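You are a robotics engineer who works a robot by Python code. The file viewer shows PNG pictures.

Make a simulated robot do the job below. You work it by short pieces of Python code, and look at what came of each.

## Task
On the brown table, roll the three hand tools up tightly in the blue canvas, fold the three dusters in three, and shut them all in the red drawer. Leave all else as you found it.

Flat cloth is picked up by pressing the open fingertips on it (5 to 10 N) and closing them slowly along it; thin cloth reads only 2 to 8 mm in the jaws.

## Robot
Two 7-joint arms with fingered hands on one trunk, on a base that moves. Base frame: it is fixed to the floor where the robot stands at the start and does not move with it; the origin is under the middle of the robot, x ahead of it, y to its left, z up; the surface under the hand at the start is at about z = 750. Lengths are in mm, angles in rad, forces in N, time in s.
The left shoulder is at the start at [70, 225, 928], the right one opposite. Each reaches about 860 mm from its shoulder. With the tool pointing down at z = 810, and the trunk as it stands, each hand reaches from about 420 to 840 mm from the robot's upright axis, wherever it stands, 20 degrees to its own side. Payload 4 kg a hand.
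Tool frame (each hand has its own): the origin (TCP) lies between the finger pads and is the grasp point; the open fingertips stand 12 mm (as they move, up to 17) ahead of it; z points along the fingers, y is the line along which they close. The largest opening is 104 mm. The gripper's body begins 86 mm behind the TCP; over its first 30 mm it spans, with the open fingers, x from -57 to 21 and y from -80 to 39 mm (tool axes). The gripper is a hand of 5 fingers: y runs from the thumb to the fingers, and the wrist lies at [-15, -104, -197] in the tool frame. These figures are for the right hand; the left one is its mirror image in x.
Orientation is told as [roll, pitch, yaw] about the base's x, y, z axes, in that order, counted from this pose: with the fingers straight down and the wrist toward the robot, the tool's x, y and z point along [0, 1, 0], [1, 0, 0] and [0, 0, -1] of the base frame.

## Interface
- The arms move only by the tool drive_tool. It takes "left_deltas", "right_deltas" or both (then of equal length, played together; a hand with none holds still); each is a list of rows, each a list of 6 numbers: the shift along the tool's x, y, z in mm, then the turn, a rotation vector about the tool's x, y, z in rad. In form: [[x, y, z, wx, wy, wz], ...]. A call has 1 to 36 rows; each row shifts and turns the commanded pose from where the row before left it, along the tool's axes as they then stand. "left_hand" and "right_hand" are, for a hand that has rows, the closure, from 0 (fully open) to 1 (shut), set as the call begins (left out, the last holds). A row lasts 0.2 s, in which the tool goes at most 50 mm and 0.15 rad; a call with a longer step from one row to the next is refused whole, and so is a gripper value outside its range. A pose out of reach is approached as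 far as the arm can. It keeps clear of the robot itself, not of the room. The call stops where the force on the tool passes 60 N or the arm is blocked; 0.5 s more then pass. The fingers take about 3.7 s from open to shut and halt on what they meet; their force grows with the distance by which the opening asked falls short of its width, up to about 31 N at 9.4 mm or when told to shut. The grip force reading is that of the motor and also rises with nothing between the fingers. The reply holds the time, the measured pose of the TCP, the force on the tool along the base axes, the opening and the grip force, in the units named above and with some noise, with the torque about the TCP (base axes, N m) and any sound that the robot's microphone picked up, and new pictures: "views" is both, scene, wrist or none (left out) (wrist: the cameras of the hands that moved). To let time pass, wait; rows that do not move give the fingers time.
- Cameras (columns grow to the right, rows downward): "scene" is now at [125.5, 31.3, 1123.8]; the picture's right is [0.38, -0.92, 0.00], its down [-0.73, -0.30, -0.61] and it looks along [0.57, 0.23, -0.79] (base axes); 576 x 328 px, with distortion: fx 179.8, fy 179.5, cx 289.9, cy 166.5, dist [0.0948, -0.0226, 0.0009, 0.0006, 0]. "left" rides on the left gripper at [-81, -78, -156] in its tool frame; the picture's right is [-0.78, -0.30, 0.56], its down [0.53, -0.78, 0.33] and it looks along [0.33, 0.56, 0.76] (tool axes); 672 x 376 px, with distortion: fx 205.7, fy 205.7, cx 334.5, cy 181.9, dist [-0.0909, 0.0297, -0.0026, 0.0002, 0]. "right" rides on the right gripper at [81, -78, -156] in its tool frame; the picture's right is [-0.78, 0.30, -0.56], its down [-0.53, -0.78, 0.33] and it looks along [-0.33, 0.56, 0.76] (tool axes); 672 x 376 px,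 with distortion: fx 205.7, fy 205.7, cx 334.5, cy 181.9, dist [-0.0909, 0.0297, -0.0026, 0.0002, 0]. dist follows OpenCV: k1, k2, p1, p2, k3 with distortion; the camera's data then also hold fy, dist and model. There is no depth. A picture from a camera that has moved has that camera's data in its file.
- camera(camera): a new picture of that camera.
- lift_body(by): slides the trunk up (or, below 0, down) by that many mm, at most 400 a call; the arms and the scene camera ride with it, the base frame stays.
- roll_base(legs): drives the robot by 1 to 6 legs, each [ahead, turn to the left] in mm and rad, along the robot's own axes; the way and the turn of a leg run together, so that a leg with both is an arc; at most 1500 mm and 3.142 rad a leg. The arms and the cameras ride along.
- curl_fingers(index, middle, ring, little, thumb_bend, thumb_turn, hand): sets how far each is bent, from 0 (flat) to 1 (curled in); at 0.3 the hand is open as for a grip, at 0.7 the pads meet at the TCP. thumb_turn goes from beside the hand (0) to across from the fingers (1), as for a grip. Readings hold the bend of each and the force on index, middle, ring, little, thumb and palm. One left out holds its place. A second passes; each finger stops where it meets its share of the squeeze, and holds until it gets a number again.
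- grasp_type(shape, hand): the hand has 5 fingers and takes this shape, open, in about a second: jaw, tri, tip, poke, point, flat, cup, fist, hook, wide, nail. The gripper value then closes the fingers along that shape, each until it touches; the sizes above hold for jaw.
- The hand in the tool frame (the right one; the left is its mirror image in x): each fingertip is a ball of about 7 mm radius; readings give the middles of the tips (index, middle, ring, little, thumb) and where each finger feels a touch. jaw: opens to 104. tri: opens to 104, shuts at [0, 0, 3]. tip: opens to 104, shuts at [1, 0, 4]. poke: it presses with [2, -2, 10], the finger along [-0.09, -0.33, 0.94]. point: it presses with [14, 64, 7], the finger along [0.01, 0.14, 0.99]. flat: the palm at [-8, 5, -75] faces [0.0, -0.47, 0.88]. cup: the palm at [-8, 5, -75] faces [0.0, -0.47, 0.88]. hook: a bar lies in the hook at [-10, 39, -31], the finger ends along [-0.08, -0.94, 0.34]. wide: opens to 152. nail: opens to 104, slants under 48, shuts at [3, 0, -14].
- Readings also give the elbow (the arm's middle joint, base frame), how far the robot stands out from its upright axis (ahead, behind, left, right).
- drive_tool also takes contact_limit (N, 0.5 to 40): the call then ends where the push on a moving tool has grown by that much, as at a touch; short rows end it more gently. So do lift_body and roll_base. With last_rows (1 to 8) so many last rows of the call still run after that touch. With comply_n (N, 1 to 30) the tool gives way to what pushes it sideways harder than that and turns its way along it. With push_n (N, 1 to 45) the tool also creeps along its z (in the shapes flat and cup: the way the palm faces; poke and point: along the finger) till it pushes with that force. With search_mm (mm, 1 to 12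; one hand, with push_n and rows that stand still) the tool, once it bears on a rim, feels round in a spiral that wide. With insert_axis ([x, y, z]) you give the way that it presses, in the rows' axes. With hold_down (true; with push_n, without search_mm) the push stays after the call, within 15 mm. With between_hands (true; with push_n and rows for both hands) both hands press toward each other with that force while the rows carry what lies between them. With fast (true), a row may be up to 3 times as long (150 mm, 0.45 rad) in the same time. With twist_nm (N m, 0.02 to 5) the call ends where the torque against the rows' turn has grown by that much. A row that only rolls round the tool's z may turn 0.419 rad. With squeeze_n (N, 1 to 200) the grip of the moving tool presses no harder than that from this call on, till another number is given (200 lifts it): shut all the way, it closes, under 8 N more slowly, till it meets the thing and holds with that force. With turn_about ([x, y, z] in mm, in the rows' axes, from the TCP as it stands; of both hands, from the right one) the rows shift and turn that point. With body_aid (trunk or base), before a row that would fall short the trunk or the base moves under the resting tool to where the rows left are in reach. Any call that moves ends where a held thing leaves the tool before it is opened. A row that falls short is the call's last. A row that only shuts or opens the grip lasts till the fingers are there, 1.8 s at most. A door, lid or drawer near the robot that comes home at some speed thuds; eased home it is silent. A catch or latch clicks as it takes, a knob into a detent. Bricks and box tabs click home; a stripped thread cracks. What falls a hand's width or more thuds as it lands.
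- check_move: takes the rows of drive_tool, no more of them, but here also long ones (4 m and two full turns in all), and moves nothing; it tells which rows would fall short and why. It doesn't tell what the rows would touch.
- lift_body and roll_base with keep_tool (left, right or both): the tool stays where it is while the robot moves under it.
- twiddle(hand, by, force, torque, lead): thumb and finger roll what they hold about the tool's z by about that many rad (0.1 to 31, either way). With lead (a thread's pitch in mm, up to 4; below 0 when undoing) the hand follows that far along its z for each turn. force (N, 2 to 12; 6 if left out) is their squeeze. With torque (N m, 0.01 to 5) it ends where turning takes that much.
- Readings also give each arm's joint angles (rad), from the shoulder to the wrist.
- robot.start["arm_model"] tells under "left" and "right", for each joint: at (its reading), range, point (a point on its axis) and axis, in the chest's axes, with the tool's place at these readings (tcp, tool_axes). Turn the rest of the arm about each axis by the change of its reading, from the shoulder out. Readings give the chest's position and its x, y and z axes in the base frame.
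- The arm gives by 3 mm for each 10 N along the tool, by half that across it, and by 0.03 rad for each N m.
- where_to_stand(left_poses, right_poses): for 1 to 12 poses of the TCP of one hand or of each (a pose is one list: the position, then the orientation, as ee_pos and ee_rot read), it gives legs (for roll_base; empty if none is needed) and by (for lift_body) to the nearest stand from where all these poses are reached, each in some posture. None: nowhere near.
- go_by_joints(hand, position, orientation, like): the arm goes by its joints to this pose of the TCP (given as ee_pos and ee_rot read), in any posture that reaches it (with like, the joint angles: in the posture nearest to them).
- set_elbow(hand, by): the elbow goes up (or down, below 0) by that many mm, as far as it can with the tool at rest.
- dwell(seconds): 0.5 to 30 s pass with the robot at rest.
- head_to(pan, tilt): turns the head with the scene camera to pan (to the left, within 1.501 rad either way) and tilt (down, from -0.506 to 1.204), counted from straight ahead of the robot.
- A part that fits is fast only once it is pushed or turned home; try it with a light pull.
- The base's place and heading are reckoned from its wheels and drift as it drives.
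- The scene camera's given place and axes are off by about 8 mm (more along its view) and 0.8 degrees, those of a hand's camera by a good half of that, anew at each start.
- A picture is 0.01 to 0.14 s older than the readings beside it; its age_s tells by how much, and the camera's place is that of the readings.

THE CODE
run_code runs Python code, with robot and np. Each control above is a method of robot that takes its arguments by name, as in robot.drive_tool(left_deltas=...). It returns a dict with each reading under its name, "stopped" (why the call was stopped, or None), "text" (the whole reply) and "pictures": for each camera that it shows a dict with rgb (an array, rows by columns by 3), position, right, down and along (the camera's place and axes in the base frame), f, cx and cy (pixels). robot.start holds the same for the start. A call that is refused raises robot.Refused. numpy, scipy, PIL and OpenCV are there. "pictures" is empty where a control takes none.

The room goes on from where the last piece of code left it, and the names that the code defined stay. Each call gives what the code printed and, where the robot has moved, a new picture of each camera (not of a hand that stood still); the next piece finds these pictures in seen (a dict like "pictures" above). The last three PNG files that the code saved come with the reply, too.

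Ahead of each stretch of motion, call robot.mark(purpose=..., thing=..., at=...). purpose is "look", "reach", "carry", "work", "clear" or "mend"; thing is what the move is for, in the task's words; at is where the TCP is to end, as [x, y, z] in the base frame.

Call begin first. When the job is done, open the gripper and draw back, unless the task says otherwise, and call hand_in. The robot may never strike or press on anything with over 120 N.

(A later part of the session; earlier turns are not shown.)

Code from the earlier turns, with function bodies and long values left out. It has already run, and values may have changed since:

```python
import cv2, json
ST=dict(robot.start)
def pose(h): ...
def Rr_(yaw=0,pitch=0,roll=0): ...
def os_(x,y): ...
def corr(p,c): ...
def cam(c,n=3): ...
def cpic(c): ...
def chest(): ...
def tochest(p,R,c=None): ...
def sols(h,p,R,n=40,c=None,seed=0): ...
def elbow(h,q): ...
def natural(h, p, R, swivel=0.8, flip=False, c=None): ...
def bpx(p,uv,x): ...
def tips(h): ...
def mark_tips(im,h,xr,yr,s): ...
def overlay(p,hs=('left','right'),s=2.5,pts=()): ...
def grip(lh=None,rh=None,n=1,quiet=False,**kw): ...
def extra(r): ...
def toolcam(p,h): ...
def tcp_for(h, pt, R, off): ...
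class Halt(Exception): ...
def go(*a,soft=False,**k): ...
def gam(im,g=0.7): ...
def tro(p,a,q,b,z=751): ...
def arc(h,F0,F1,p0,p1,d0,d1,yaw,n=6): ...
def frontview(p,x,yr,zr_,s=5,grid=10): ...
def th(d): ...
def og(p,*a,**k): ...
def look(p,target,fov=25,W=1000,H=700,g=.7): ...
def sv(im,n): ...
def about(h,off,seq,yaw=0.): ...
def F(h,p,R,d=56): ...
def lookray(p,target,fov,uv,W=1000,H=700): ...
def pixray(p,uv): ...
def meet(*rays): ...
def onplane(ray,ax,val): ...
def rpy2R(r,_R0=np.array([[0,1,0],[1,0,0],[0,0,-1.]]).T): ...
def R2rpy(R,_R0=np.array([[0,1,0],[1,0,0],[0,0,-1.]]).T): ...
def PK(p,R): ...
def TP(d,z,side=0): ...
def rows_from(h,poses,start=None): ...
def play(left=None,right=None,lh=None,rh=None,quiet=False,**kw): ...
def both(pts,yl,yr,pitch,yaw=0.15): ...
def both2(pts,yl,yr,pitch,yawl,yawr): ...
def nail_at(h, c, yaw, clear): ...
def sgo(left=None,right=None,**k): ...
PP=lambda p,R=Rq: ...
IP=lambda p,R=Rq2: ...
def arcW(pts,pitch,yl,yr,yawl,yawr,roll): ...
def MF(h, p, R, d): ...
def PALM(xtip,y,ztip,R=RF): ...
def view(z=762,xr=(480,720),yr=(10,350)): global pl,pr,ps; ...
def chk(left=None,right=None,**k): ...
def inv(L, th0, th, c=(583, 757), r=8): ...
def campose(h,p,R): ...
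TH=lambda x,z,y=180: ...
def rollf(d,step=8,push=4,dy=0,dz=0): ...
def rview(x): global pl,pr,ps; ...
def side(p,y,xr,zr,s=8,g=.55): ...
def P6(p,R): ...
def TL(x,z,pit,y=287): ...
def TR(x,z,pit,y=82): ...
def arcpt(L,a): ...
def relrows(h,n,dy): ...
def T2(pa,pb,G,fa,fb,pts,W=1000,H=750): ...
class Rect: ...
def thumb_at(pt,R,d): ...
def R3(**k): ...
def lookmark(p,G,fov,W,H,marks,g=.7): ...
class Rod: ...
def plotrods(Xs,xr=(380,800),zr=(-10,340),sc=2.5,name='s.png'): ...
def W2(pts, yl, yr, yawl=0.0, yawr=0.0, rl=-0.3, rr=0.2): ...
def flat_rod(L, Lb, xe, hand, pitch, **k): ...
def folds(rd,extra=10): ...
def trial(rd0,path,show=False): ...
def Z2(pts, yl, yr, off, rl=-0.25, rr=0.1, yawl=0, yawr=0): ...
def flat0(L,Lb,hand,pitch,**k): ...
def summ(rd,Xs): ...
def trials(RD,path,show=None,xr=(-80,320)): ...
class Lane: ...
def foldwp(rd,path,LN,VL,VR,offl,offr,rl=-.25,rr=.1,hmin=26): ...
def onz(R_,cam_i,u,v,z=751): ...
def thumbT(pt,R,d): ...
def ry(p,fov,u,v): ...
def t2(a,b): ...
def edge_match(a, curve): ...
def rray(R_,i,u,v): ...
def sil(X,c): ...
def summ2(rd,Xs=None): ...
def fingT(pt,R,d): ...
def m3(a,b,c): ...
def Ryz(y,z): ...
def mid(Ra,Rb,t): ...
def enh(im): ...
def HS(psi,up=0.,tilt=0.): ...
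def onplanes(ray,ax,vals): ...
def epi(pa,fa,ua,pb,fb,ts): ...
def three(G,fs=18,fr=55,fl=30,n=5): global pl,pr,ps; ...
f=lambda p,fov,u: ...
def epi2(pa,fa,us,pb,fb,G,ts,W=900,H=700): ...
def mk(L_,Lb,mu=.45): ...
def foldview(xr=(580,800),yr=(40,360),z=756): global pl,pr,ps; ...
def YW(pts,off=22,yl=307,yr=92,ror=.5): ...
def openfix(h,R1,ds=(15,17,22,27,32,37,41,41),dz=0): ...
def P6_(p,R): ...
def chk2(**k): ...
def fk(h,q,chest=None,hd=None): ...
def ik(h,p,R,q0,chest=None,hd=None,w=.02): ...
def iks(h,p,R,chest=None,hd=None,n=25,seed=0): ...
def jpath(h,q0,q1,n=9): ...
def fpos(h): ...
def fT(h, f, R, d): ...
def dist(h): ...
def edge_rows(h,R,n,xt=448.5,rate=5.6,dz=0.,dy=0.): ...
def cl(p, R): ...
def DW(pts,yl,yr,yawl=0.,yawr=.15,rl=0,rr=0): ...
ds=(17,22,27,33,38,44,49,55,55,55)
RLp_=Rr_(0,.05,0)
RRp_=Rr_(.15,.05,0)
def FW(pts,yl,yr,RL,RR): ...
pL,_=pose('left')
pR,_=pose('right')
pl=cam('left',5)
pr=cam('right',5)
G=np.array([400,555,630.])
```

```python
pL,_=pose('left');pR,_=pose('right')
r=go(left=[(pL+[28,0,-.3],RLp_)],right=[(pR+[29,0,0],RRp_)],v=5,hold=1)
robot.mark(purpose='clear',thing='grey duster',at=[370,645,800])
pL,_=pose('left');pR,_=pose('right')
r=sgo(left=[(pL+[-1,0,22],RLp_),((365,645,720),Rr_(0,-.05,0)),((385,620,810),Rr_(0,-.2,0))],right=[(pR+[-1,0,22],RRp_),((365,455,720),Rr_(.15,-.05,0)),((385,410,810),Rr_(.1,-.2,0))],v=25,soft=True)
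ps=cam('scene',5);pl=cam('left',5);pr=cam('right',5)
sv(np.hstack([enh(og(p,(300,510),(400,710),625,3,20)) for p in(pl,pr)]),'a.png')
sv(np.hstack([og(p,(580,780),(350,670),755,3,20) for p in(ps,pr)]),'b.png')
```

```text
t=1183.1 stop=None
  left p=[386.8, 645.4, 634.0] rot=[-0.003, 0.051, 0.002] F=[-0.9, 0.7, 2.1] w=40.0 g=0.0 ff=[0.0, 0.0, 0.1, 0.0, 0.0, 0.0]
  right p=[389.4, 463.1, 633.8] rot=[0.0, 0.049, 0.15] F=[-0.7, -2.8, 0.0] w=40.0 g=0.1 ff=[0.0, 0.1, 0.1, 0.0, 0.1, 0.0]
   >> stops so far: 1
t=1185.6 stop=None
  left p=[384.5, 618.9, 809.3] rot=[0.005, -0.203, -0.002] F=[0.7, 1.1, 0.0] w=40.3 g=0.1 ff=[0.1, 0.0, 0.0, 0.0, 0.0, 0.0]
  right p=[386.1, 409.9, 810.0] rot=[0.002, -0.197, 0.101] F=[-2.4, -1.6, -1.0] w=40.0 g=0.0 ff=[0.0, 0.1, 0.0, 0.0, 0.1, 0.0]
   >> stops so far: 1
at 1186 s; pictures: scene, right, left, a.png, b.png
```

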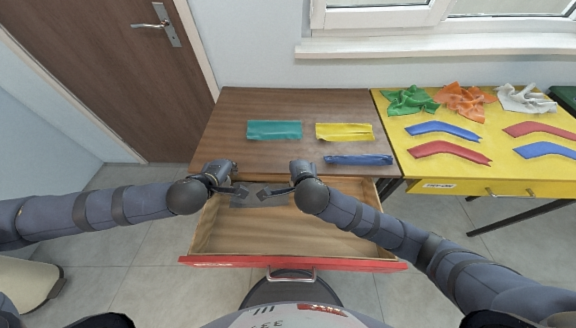

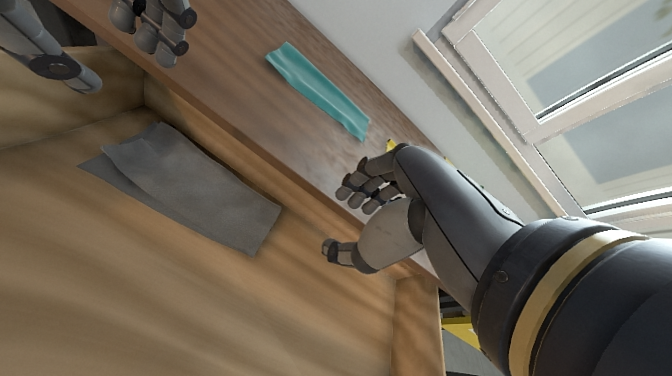

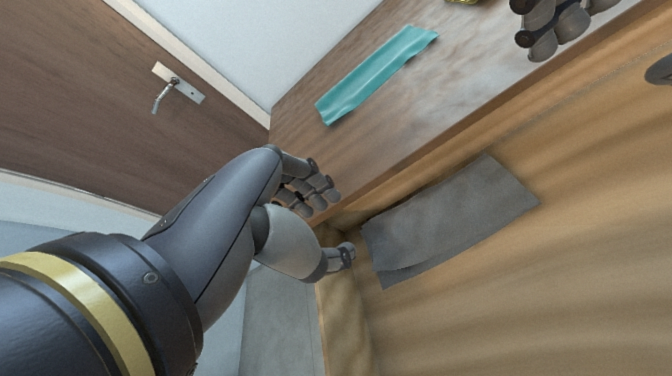

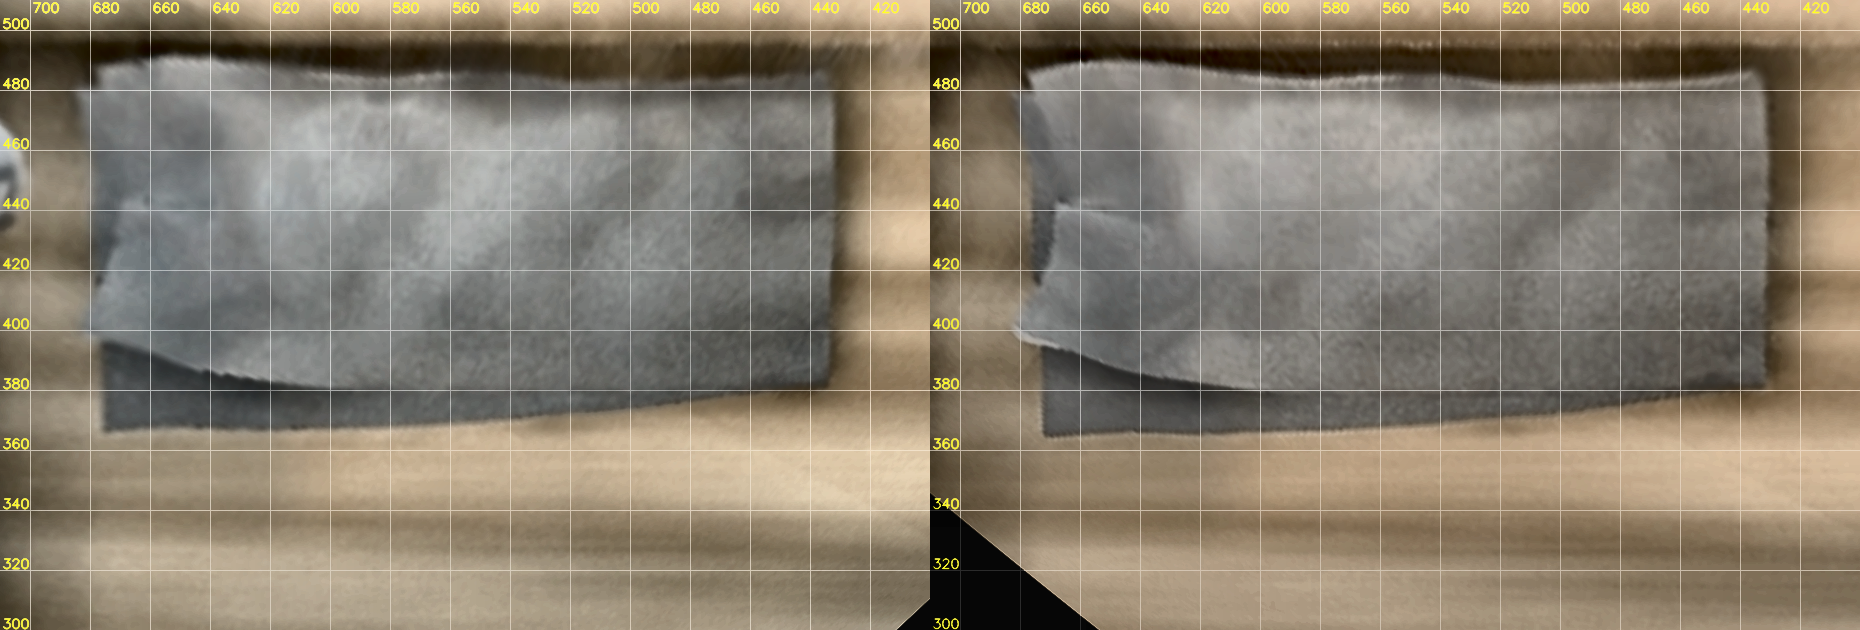

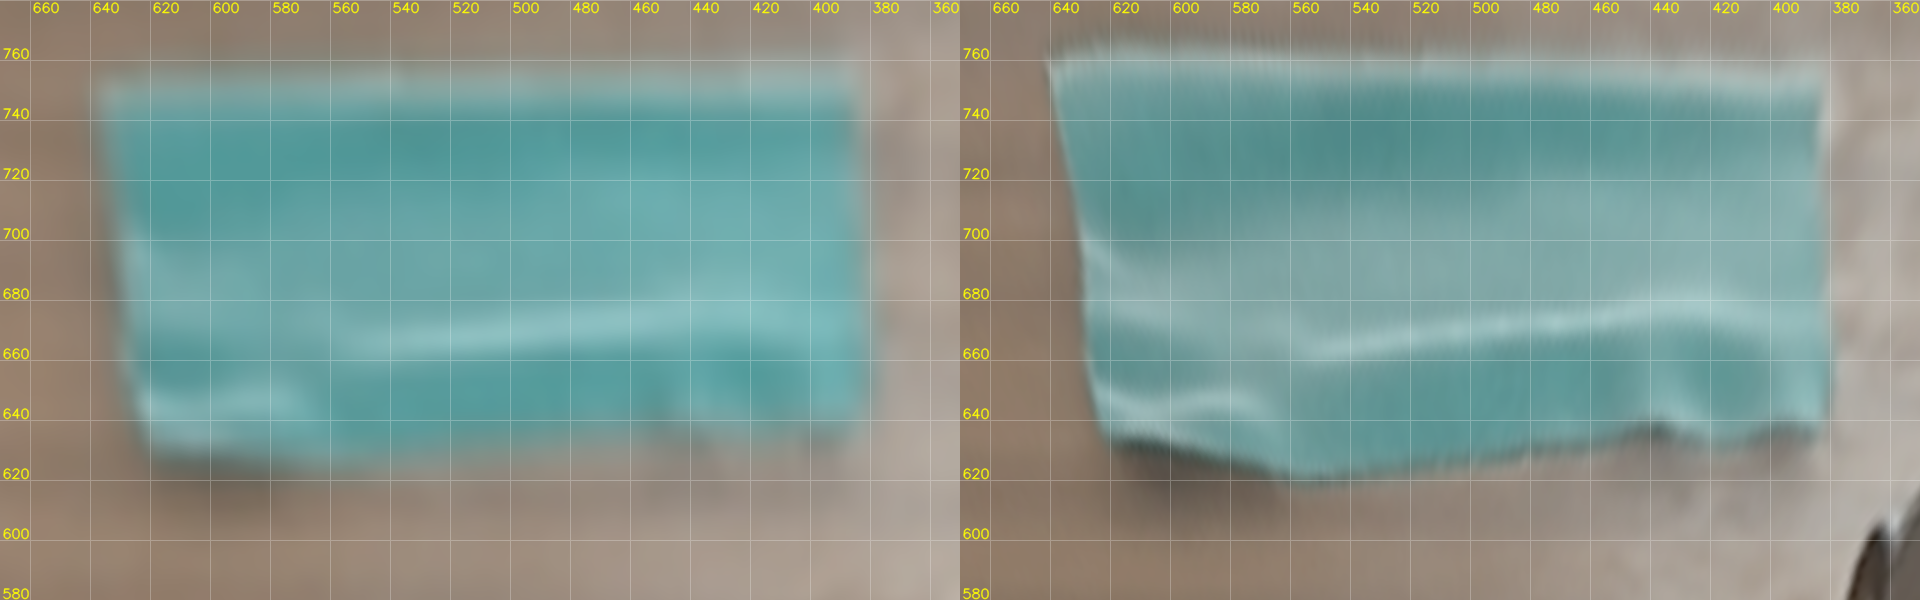

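```python
RLd=Rr_(0,.03,0);RRd=Rr_(.15,.03,0)
def FW(pts,yl,yr,RL,RR,d=None): return dict(left=[(fT('left',(x,yl,z),RL,d or dist('left')),RL) for x,z in pts],right=[(fT('right',(x+2,yr,z),RR,d or dist('right')),RR) for x,z in pts])
kw=FW([(560,825),(668,800),(672,778),(672,761)],603,413,RLd,RRd,60)
print(chk2(**kw))
robot.mark(purpose='reach',thing='teal duster',at=[642,603,765])
r=sgo(**FW([(560,825),(668,800),(672,778)],603,413,RLd,RRd,60),lh=.567,rh=.567,v=28)
r=sgo(**FW([(672,761)],603,413,RLd,RRd),v=6,hold=3)
r=go(left=[(pose('left')[0]+[0,0,-2],RLd)],right=[(pose('right')[0]+[0,0,-2],RRd)],v=2,hold=3)
print(tips('left').round(1),tips('right').round(1))
pl=cam('left',5);pr=cam('right',5)
sv(np.hstack([enh(og(p,(580,780),(350,670),755,3,20)) for p in(pl,pr)]),'a.png')
```

```text
11 every row is in reach
t=1188.9 stop=None
  left p=[642.6, 599.1, 782.2] rot=[-0.003, 0.035, -0.003] F=[-0.6, 0.3, 0.6] w=45.0 g=0.1 ff=[0.0, 0.0, 0.0, 0.0, 0.0, 0.0]
  right p=[644.4, 412.1, 782.4] rot=[-0.005, 0.033, 0.154] F=[-2.5, -1.8, 0.8] w=44.3 g=0.1 ff=[0.0, 0.1, 0.0, 0.1, 0.0, 0.0]
   >> stops so far: 1
t=1190.3 stop=None
  left p=[642.2, 600.6, 766.0] rot=[0.007, 0.026, -0.004] F=[1.0, 0.8, 0.0] w=45.3 g=0.1 ff=[0.1, 0.1, 0.1, 0.0, 0.0, 0.0]
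  right p=[644.2, 411.0, 765.4] rot=[0.003, 0.031, 0.145] F=[-0.7, -1.4, -0.7] w=44.3 g=0.0 ff=[0.0, 0.0, 0.1, 0.0, 0.0, 0.0]
   >> left_mean force: [0.96, 0.83, -0.13]
   >> right_mean force: [-0.78, -1.39, -0.69]
   >> stops so far: 1
t=1191.4 stop=None
  left p=[642.8, 600.4, 765.8] rot=[-0.004, 0.03, 0.005] F=[1.0, 1.1, 2.9] w=45.3 g=0.0 ff=[0.0, 0.0, 0.0, 0.1, 0.0, 0.0]
  right p=[644.2, 410.9, 764.5] rot=[-0.007, 0.023, 0.154] F=[-2.1, -2.2, 0.9] w=44.6 g=0.1 ff=[0.0, 0.0, 0.0, 0.0, 0.1, 0.1]
   >> left_mean force: [1.06, 0.94, 3.12]
   >> right_mean force: [-1.86, -1.84, 0.03]
   >> stops so far: 1
[[671.8 594.3 761. ]
 [671.8 611.9 761.4]
 [672.  627.3 764.2]
 [674.3 643.1 776.9]
 [611.7 600.5 763.8]] [[672.8 421.8 760.1]
 [674.2 404.1 760. ]
 [677.2 388.2 763.9]
 [682.9 374.3 775.4]
 [614.6 406.6 762.6]]
at 1191 s; pictures: scene, right, left, a.png
```

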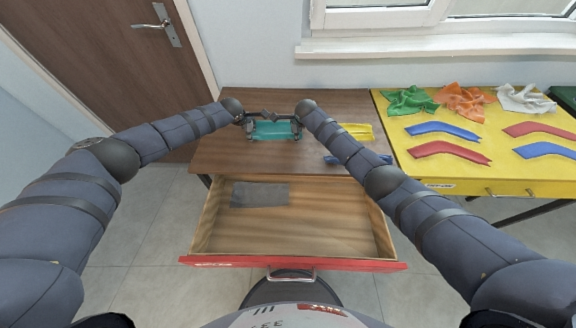

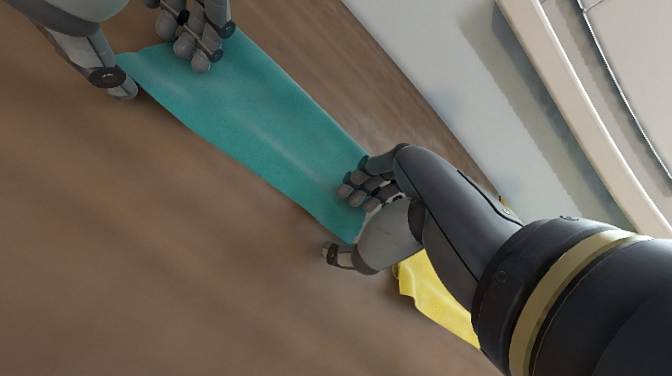

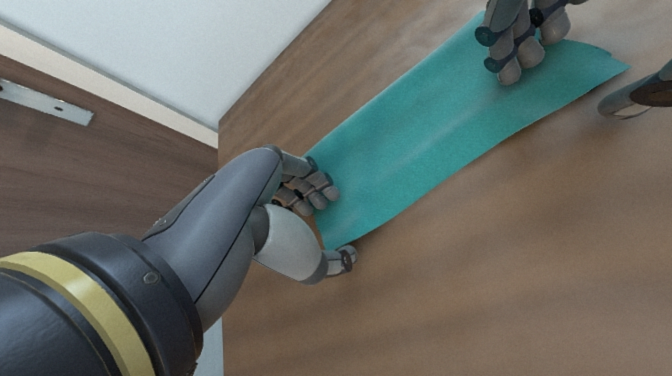

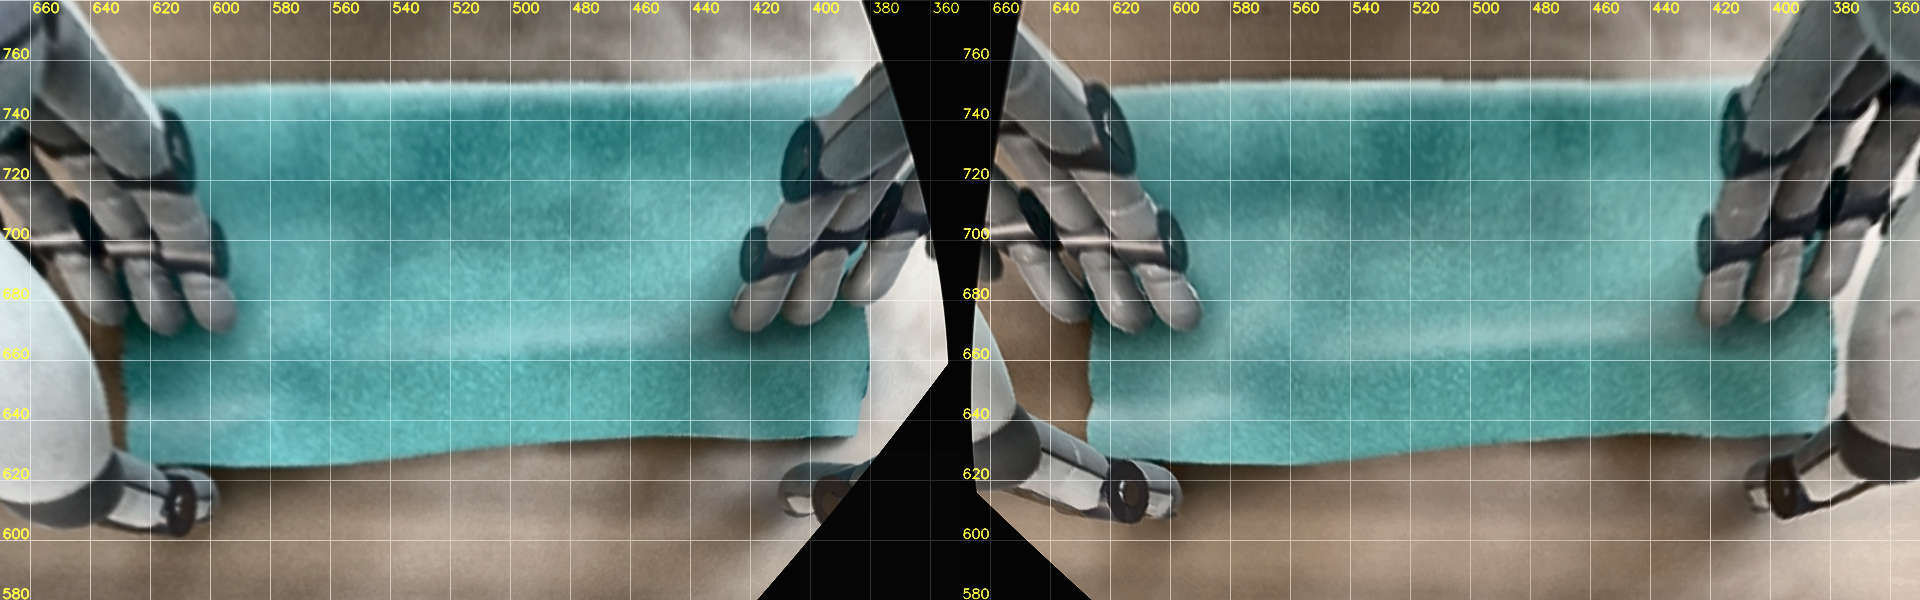

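```python
robot.mark(purpose='work',thing='teal duster',at=[468,600,765])
pL,_=pose('left');pR,_=pose('right')
r=go(left=[(pL+[-3,0,0],RLd),(pL+[-80,0,-.4],RLd)],right=[(pR+[-3,0,-.6],RRd),(pR+[-82,0,-1.2],RRd)],v=9,hold=2)
print(tips('left')[:2].round(1),tips('right')[:2].round(1))
pl=cam('left',5);pr=cam('right',5)
sv(np.hstack([enh(og(p,(500,700),(350,670),755,3,20)) for p in(pl,pr)]),'a.png')
```

```text
t=1194.0 stop=None
  left p=[563.0, 601.3, 765.3] rot=[-0.004, 0.025, -0.005] F=[2.6, -1.1, 3.6] w=45.3 g=0.1 ff=[0.0, 0.1, 0.0, 0.0, 0.0, 0.0]
  right p=[562.2, 410.8, 764.4] rot=[0.003, 0.03, 0.147] F=[-0.6, 0.8, 2.3] w=45.0 g=0.1 ff=[0.1, 0.0, 0.0, 0.1, 0.1, 0.0]
   >> left_mean force: [2.48, -0.65, 3.87]
   >> right_mean force: [-0.7, 0.67, 2.17]
   >> stops so far: 1
[[592.  594.9 760.6]
 [592.2 612.5 761. ]] [[590.8 421.5 759.8]
 [593.2 404.1 759.7]]
at 1194 s; pictures: scene, right, left, a.png
```

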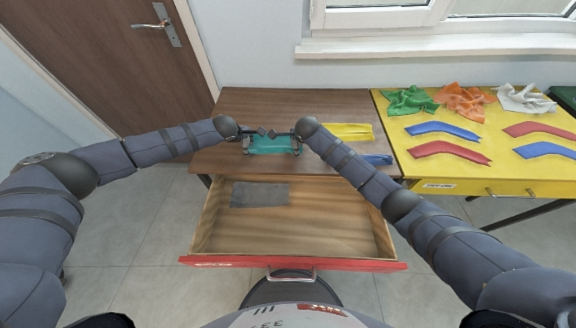

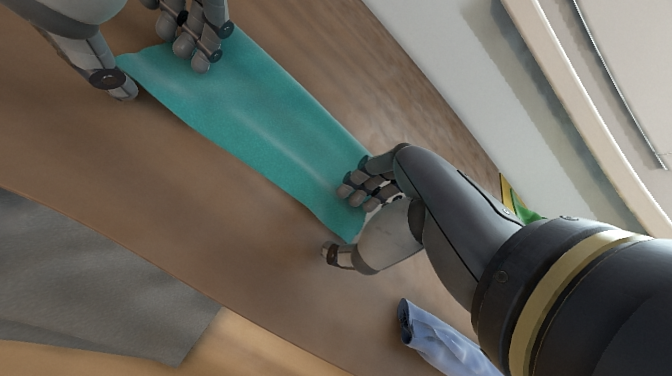

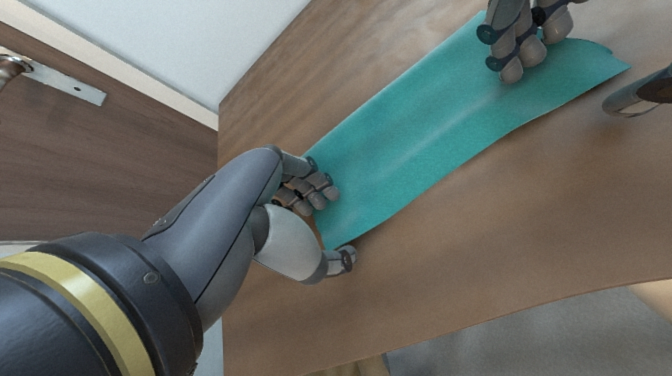

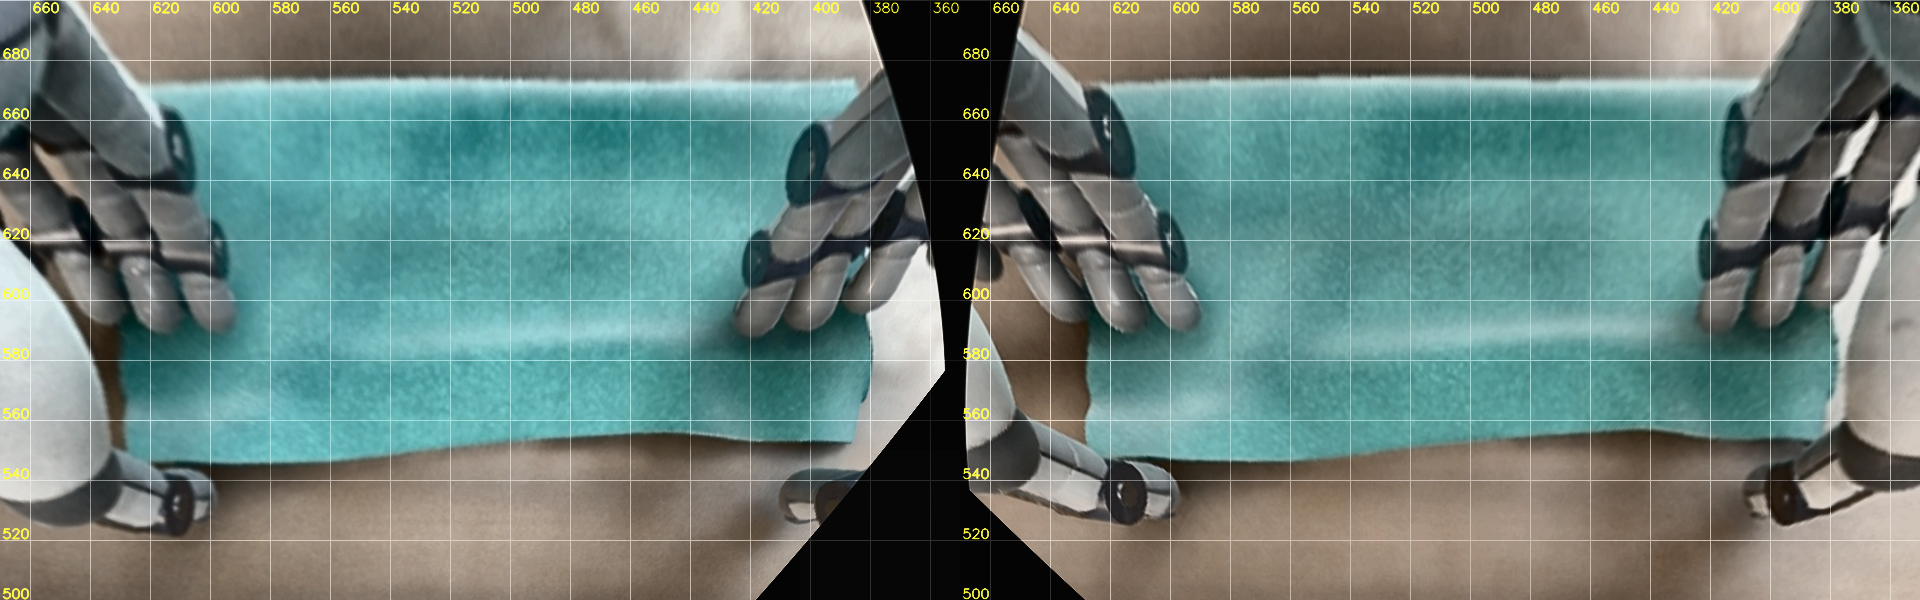

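```python
def slide(h,steps,yaw):
    f=fpos(h);d0=dist(h);R0=pose(h)[1];err=fT(h,f,R0,d0)-pose(h)[0]
    return [(fT(h,(x,f[1],f[2]+dz),Rr_(yaw,pt,0),d0)-err,Rr_(yaw,pt,0)) for x,dz,pt in steps]
r=sgo(left=slide('left',[(506,-.2,.03),(504,-.2,-.3),(494,-.2,-.68)],0),right=slide('right',[(506,-.5,.03),(504,-.5,-.3),(494,-.5,-.68)],.15),v=9,wv=.07,hold=2)
print(tips('left').round(1),tips('right').round(1))
ps=cam('scene',5);pl=cam('left',5);pr=cam('right',5)
G=np.array([470,505,755.]);sv(np.hstack([look(pl,G,90,900,500),look(pr,G,90,900,500)]),'b.png')
```

```text
t=1205.7 stop=None
  left p=[467.9, 600.6, 744.9] rot=[0.011, -0.672, -0.004] F=[1.1, 0.4, 2.0] w=45.3 g=0.0 ff=[0.0, 0.0, 0.0, 0.0, 0.0, 0.1]
  right p=[467.9, 411.5, 743.4] rot=[-0.003, -0.679, 0.159] F=[-1.2, -2.4, 2.5] w=45.0 g=0.1 ff=[0.1, 0.0, 0.1, 0.1, 0.0, 0.0]
   >> left_mean force: [1.14, 0.56, 1.9]
   >> right_mean force: [-1.2, -2.43, 2.72]
   >> stops so far: 1
[[494.6 595.1 759.5]
 [493.8 611.  759.9]
 [491.2 627.3 763. ]
 [484.8 642.9 774.4]
 [445.4 601.  723.3]] [[491.4 421.2 759. ]
 [494.3 404.8 758.3]
 [494.6 387.9 761.7]
 [492.3 372.7 772.7]
 [446.5 408.4 722.6]]
at 1206 s; pictures: scene, right, left, b.png
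```

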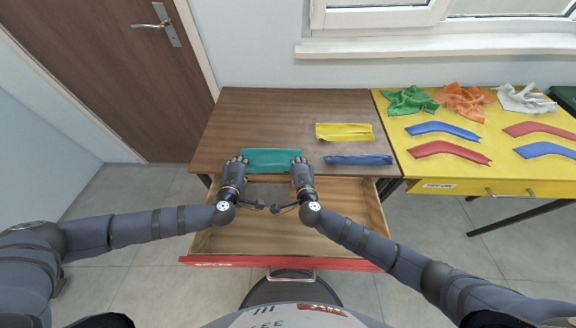

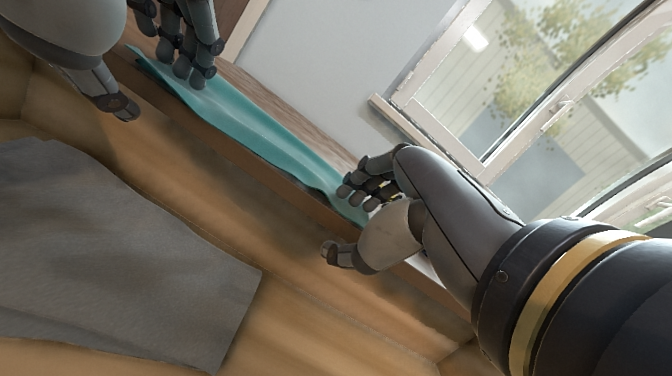

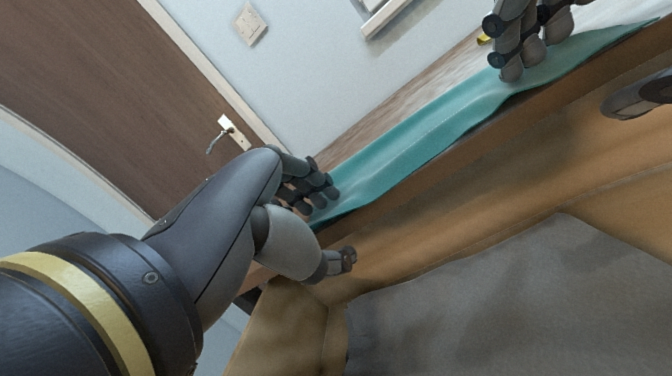

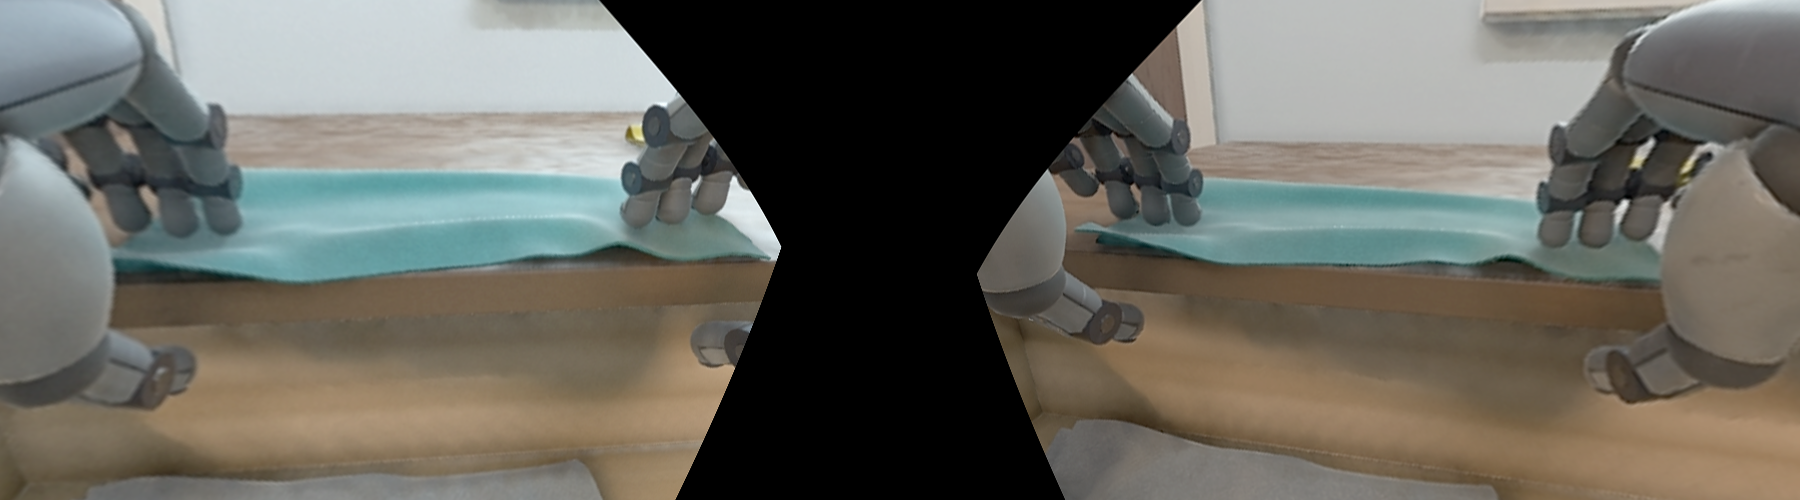

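```python
pl=cam('left',10);pr=cam('right',10)
GL=np.array([470,615,753.]);GR=np.array([470,400,753.])
sv(np.hstack([enh(look(pr,GL,18,900,500,.6)),enh(look(pl,GR,22,900,500,.6))]),'a.png')
print(onplane(lookray(pr,G,90,(197,242),900,500),1,626),onplane(lookray(pr,G,90,(176,229),900,500),1,626),onplane(lookray(pl,G,90,(772,258),900,500),1,386))
```

```text
[468.6 626.  751.8] [457.9 626.  761.2] [456.1 386.  753.4]
at 1206 s; pictures: a.png
```

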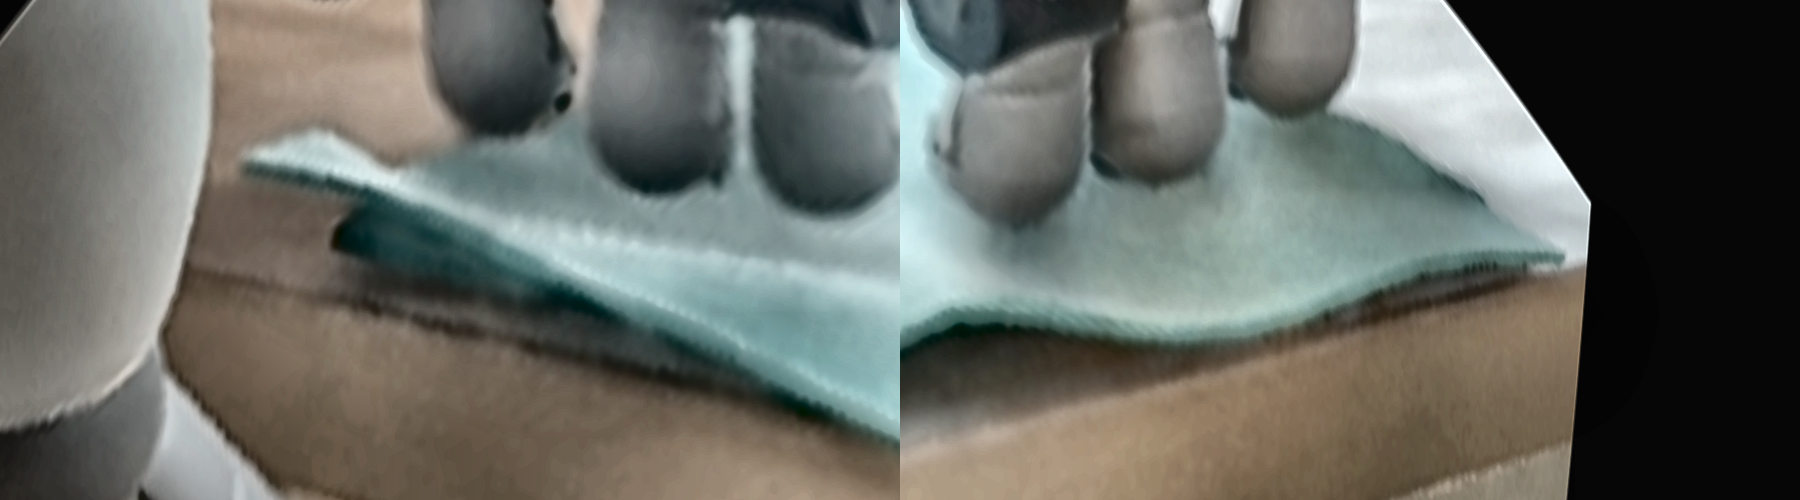

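```python
r=play(left=edge_rows('left',pose('left')[1],12,xt=448),right=edge_rows('right',pose('right')[1],12,xt=448,dz=.3),lh=1,rh=1,squeeze_n=18)
print(tips('left').round(1),tips('right').round(1))
pl=cam('left',5);pr=cam('right',5)
G=np.array([455,505,755.]);sv(np.hstack([look(pl,G,90,900,500),look(pr,G,90,900,500)]),'b.png')
sv(np.hstack([enh(look(pr,pose('left')[0],22,900,500,.6)),enh(look(pl,pose('right')[0],22,900,500,.6))]),'a.png')
```

```text
t=1208.6 stop=None
  left p=[450.9, 600.2, 758.7] rot=[0.009, -0.67, -0.003] F=[1.3, 0.0, 0.5] w=3.7 g=17.7 ff=[0.1, 0.0, 0.1, 0.1, 0.0, 0.1]
  right p=[451.2, 413.9, 759.8] rot=[-0.003, -0.681, 0.159] F=[1.0, -2.9, 5.5] w=0.0 g=18.2 ff=[0.1, 0.0, 0.0, 0.1, 0.0, 0.1]
   >> left_mean force: [1.47, 0.49, 0.85]
   >> right_mean force: [0.65, -2.93, 5.19]
   >> stops so far: 1
[[461.3 595.4 758.5]
 [470.9 611.6 771.1]
 [460.  628.  765.2]
 [452.6 643.  776. ]
 [449.7 602.5 753.8]] [[457.3 422.6 759.2]
 [460.3 404.9 759.2]
 [455.5 386.4 759.2]
 [452.7 370.6 770.3]
 [447.2 413.9 751. ]]
at 1209 s; pictures: scene, right, left, b.png, a.png
```

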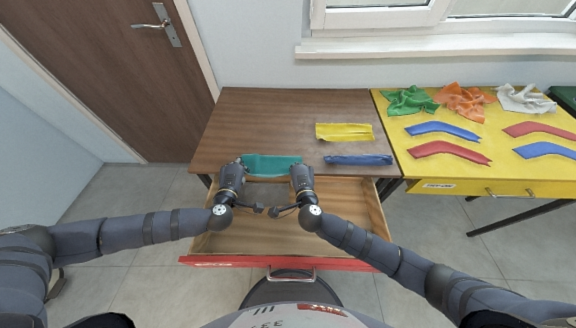

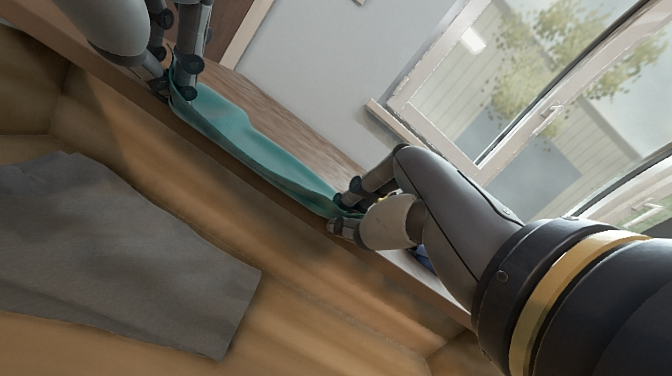

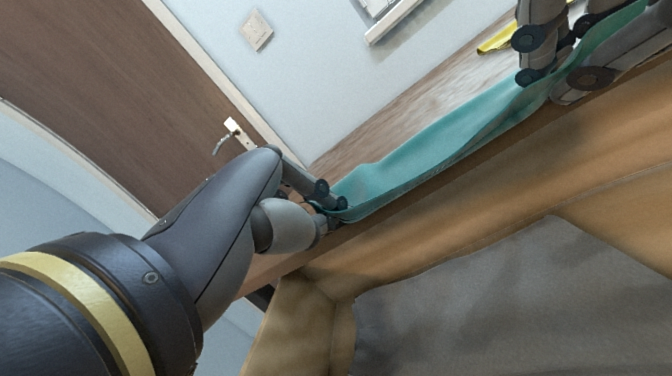

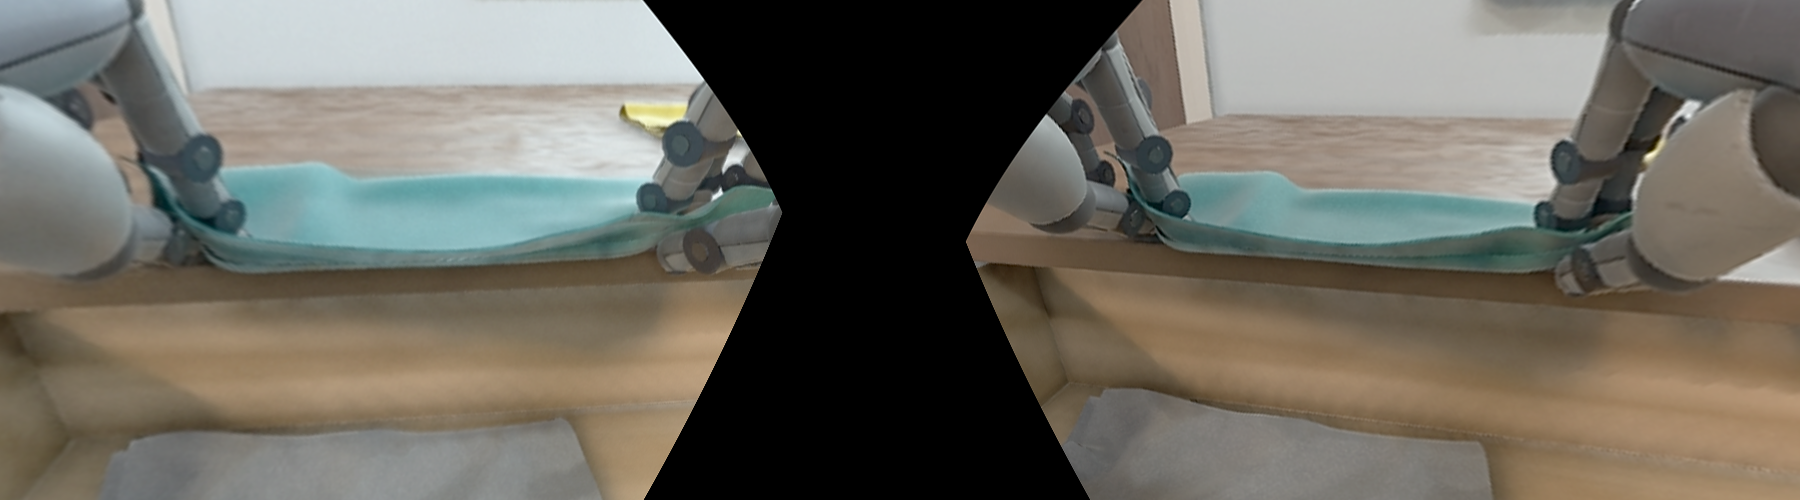

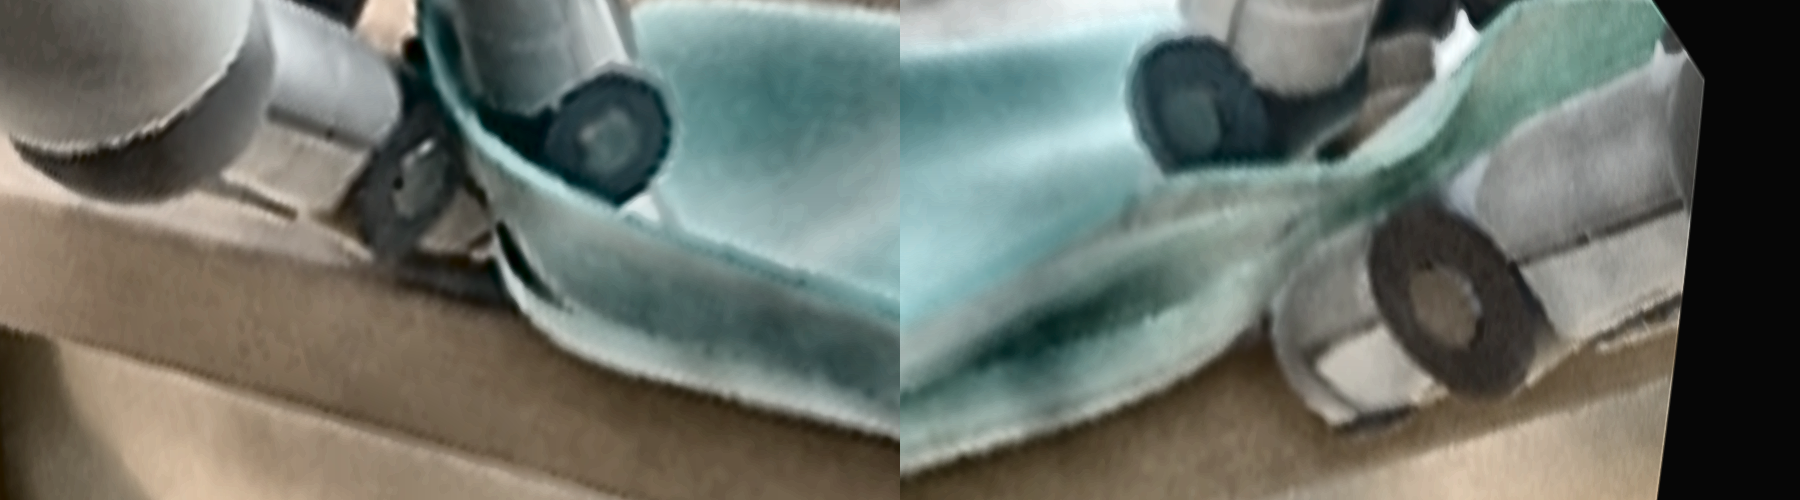

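```python
import inspect
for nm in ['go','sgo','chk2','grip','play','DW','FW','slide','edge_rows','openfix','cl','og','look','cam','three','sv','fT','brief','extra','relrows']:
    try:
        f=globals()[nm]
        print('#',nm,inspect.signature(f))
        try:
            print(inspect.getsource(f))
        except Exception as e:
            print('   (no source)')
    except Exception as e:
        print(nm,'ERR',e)
print(pose('left')); print(pose('right'))
```

```text
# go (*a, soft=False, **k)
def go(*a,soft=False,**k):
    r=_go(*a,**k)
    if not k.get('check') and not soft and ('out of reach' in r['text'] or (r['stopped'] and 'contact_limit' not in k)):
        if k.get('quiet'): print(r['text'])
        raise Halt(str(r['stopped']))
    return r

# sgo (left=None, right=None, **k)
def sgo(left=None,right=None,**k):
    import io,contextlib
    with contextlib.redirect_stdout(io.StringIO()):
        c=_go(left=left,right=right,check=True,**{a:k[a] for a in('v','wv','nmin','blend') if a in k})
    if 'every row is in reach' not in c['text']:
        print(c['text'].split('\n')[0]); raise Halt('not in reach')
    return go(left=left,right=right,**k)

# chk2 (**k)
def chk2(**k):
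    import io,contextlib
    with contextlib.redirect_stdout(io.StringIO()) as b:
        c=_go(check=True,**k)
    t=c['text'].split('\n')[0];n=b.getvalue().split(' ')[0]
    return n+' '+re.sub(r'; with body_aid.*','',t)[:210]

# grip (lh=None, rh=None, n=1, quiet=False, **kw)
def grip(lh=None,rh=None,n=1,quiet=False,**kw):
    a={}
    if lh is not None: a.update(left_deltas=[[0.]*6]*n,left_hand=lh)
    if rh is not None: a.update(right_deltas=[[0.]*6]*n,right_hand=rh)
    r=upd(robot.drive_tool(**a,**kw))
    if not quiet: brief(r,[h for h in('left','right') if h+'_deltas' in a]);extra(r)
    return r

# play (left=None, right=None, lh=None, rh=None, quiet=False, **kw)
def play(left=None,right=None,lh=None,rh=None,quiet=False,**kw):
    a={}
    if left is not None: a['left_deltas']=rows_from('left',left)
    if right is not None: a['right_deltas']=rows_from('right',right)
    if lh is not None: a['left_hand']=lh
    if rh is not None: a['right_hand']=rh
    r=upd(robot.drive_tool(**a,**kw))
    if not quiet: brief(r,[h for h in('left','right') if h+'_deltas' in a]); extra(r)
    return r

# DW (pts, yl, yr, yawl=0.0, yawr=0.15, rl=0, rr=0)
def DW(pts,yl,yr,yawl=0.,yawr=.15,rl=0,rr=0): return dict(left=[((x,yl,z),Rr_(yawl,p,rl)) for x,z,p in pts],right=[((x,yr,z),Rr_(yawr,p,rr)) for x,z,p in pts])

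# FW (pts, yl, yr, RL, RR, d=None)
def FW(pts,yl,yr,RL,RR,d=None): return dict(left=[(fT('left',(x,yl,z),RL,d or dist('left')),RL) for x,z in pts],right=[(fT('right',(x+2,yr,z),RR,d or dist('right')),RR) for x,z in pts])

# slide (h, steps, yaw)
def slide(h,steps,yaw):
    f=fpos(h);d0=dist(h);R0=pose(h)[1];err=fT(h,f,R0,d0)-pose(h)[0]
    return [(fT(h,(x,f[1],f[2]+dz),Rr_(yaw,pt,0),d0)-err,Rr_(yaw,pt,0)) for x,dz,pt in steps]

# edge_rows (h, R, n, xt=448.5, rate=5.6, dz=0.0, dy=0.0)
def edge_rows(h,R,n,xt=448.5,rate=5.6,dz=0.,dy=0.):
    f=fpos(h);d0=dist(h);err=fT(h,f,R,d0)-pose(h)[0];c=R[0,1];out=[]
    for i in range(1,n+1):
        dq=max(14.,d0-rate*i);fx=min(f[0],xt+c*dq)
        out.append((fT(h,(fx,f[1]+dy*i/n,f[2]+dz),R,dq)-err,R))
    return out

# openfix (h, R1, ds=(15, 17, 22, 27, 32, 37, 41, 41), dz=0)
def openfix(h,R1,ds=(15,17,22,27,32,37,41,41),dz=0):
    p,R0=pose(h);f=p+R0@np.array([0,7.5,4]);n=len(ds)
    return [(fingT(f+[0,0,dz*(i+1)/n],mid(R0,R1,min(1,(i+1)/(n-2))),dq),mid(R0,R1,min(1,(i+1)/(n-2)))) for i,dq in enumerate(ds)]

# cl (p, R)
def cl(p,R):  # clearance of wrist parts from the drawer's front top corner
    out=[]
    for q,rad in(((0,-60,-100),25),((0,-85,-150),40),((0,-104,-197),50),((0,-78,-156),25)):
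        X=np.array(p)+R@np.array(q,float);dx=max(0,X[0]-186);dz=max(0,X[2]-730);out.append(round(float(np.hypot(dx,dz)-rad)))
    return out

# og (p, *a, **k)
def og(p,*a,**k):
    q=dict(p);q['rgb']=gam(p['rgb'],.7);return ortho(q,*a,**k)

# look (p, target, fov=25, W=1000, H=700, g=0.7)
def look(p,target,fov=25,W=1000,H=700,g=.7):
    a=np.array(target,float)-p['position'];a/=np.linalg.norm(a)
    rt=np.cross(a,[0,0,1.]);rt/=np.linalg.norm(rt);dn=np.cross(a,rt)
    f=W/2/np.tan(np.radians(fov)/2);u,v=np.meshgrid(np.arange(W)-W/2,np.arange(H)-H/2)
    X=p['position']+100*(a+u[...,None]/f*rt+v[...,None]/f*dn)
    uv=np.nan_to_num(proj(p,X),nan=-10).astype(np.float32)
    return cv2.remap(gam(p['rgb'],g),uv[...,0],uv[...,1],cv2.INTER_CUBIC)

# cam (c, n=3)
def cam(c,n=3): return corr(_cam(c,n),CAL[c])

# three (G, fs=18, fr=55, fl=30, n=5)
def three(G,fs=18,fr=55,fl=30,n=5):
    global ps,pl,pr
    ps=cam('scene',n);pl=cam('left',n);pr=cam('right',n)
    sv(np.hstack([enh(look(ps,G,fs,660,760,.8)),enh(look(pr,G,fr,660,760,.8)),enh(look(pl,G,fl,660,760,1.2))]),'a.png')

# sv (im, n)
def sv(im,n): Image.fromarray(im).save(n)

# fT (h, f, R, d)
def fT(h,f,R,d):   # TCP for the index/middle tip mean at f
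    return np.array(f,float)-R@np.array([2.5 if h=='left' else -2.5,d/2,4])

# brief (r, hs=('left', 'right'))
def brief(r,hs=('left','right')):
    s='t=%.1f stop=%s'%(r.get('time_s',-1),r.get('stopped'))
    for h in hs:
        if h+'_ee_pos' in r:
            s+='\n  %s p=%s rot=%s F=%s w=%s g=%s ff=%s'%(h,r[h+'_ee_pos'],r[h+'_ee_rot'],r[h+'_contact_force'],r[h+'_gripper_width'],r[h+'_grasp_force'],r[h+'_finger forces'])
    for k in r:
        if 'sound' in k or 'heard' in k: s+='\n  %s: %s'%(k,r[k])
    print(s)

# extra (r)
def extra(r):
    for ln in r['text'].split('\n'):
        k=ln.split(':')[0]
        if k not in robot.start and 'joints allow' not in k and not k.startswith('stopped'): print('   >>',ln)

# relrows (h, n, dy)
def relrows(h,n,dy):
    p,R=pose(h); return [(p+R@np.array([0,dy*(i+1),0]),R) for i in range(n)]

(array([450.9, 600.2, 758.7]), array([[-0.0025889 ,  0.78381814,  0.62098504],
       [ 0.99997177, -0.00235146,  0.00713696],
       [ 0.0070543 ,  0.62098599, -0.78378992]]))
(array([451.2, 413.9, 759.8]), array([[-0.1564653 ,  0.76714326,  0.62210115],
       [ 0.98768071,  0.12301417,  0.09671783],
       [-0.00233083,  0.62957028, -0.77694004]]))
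at 1209 s; pictures: none, as the robot has not moved
```

```python
ps=cam('scene',4);pl=cam('left',4);pr=cam('right',4)
sv(cv2.resize(gam(ps['rgb'],.8),None,fx=2.2,fy=2.2,interpolation=cv2.INTER_CUBIC),'a.png')
sv(np.vstack([cv2.resize(gam(pl['rgb'],.8),None,fx=1.5,fy=1.5,interpolation=cv2.INTER_CUBIC),cv2.resize(gam(pr['rgb'],.8),None,fx=1.5,fy=1.5,interpolation=cv2.INTER_CUBIC)]),'b.png')
print({k:ST[k] for k in ST if 'base' in k or 'chest' in k or 'elbow' in k or 'joint' in k})
```

```text
{'left_joint angles': [0.689, 0.876, -1.571, 1.998, -0.684, -1.185, 1.833], 'left_elbow': [141.0, 882.1, 966.0], 'right_joint angles': [0.262, 0.363, -1.077, 1.859, -0.826, -1.028, 1.312], 'right_elbow': [113.0, 89.0, 839.0], 'chest position': [-58.2, 409.0, 1140.7], 'chest axes': [[0.9995, 0.0331, 0.0005], [-0.0331, 0.9995, 0.0001], [-0.0005, -0.0001, 1.0]], "left joints allow a turn about the tool's z of": [1.745, -2.618], "right joints allow a turn about the tool's z of": [1.047, -2.094]}
at 1209 s; pictures: a.png, b.png
```

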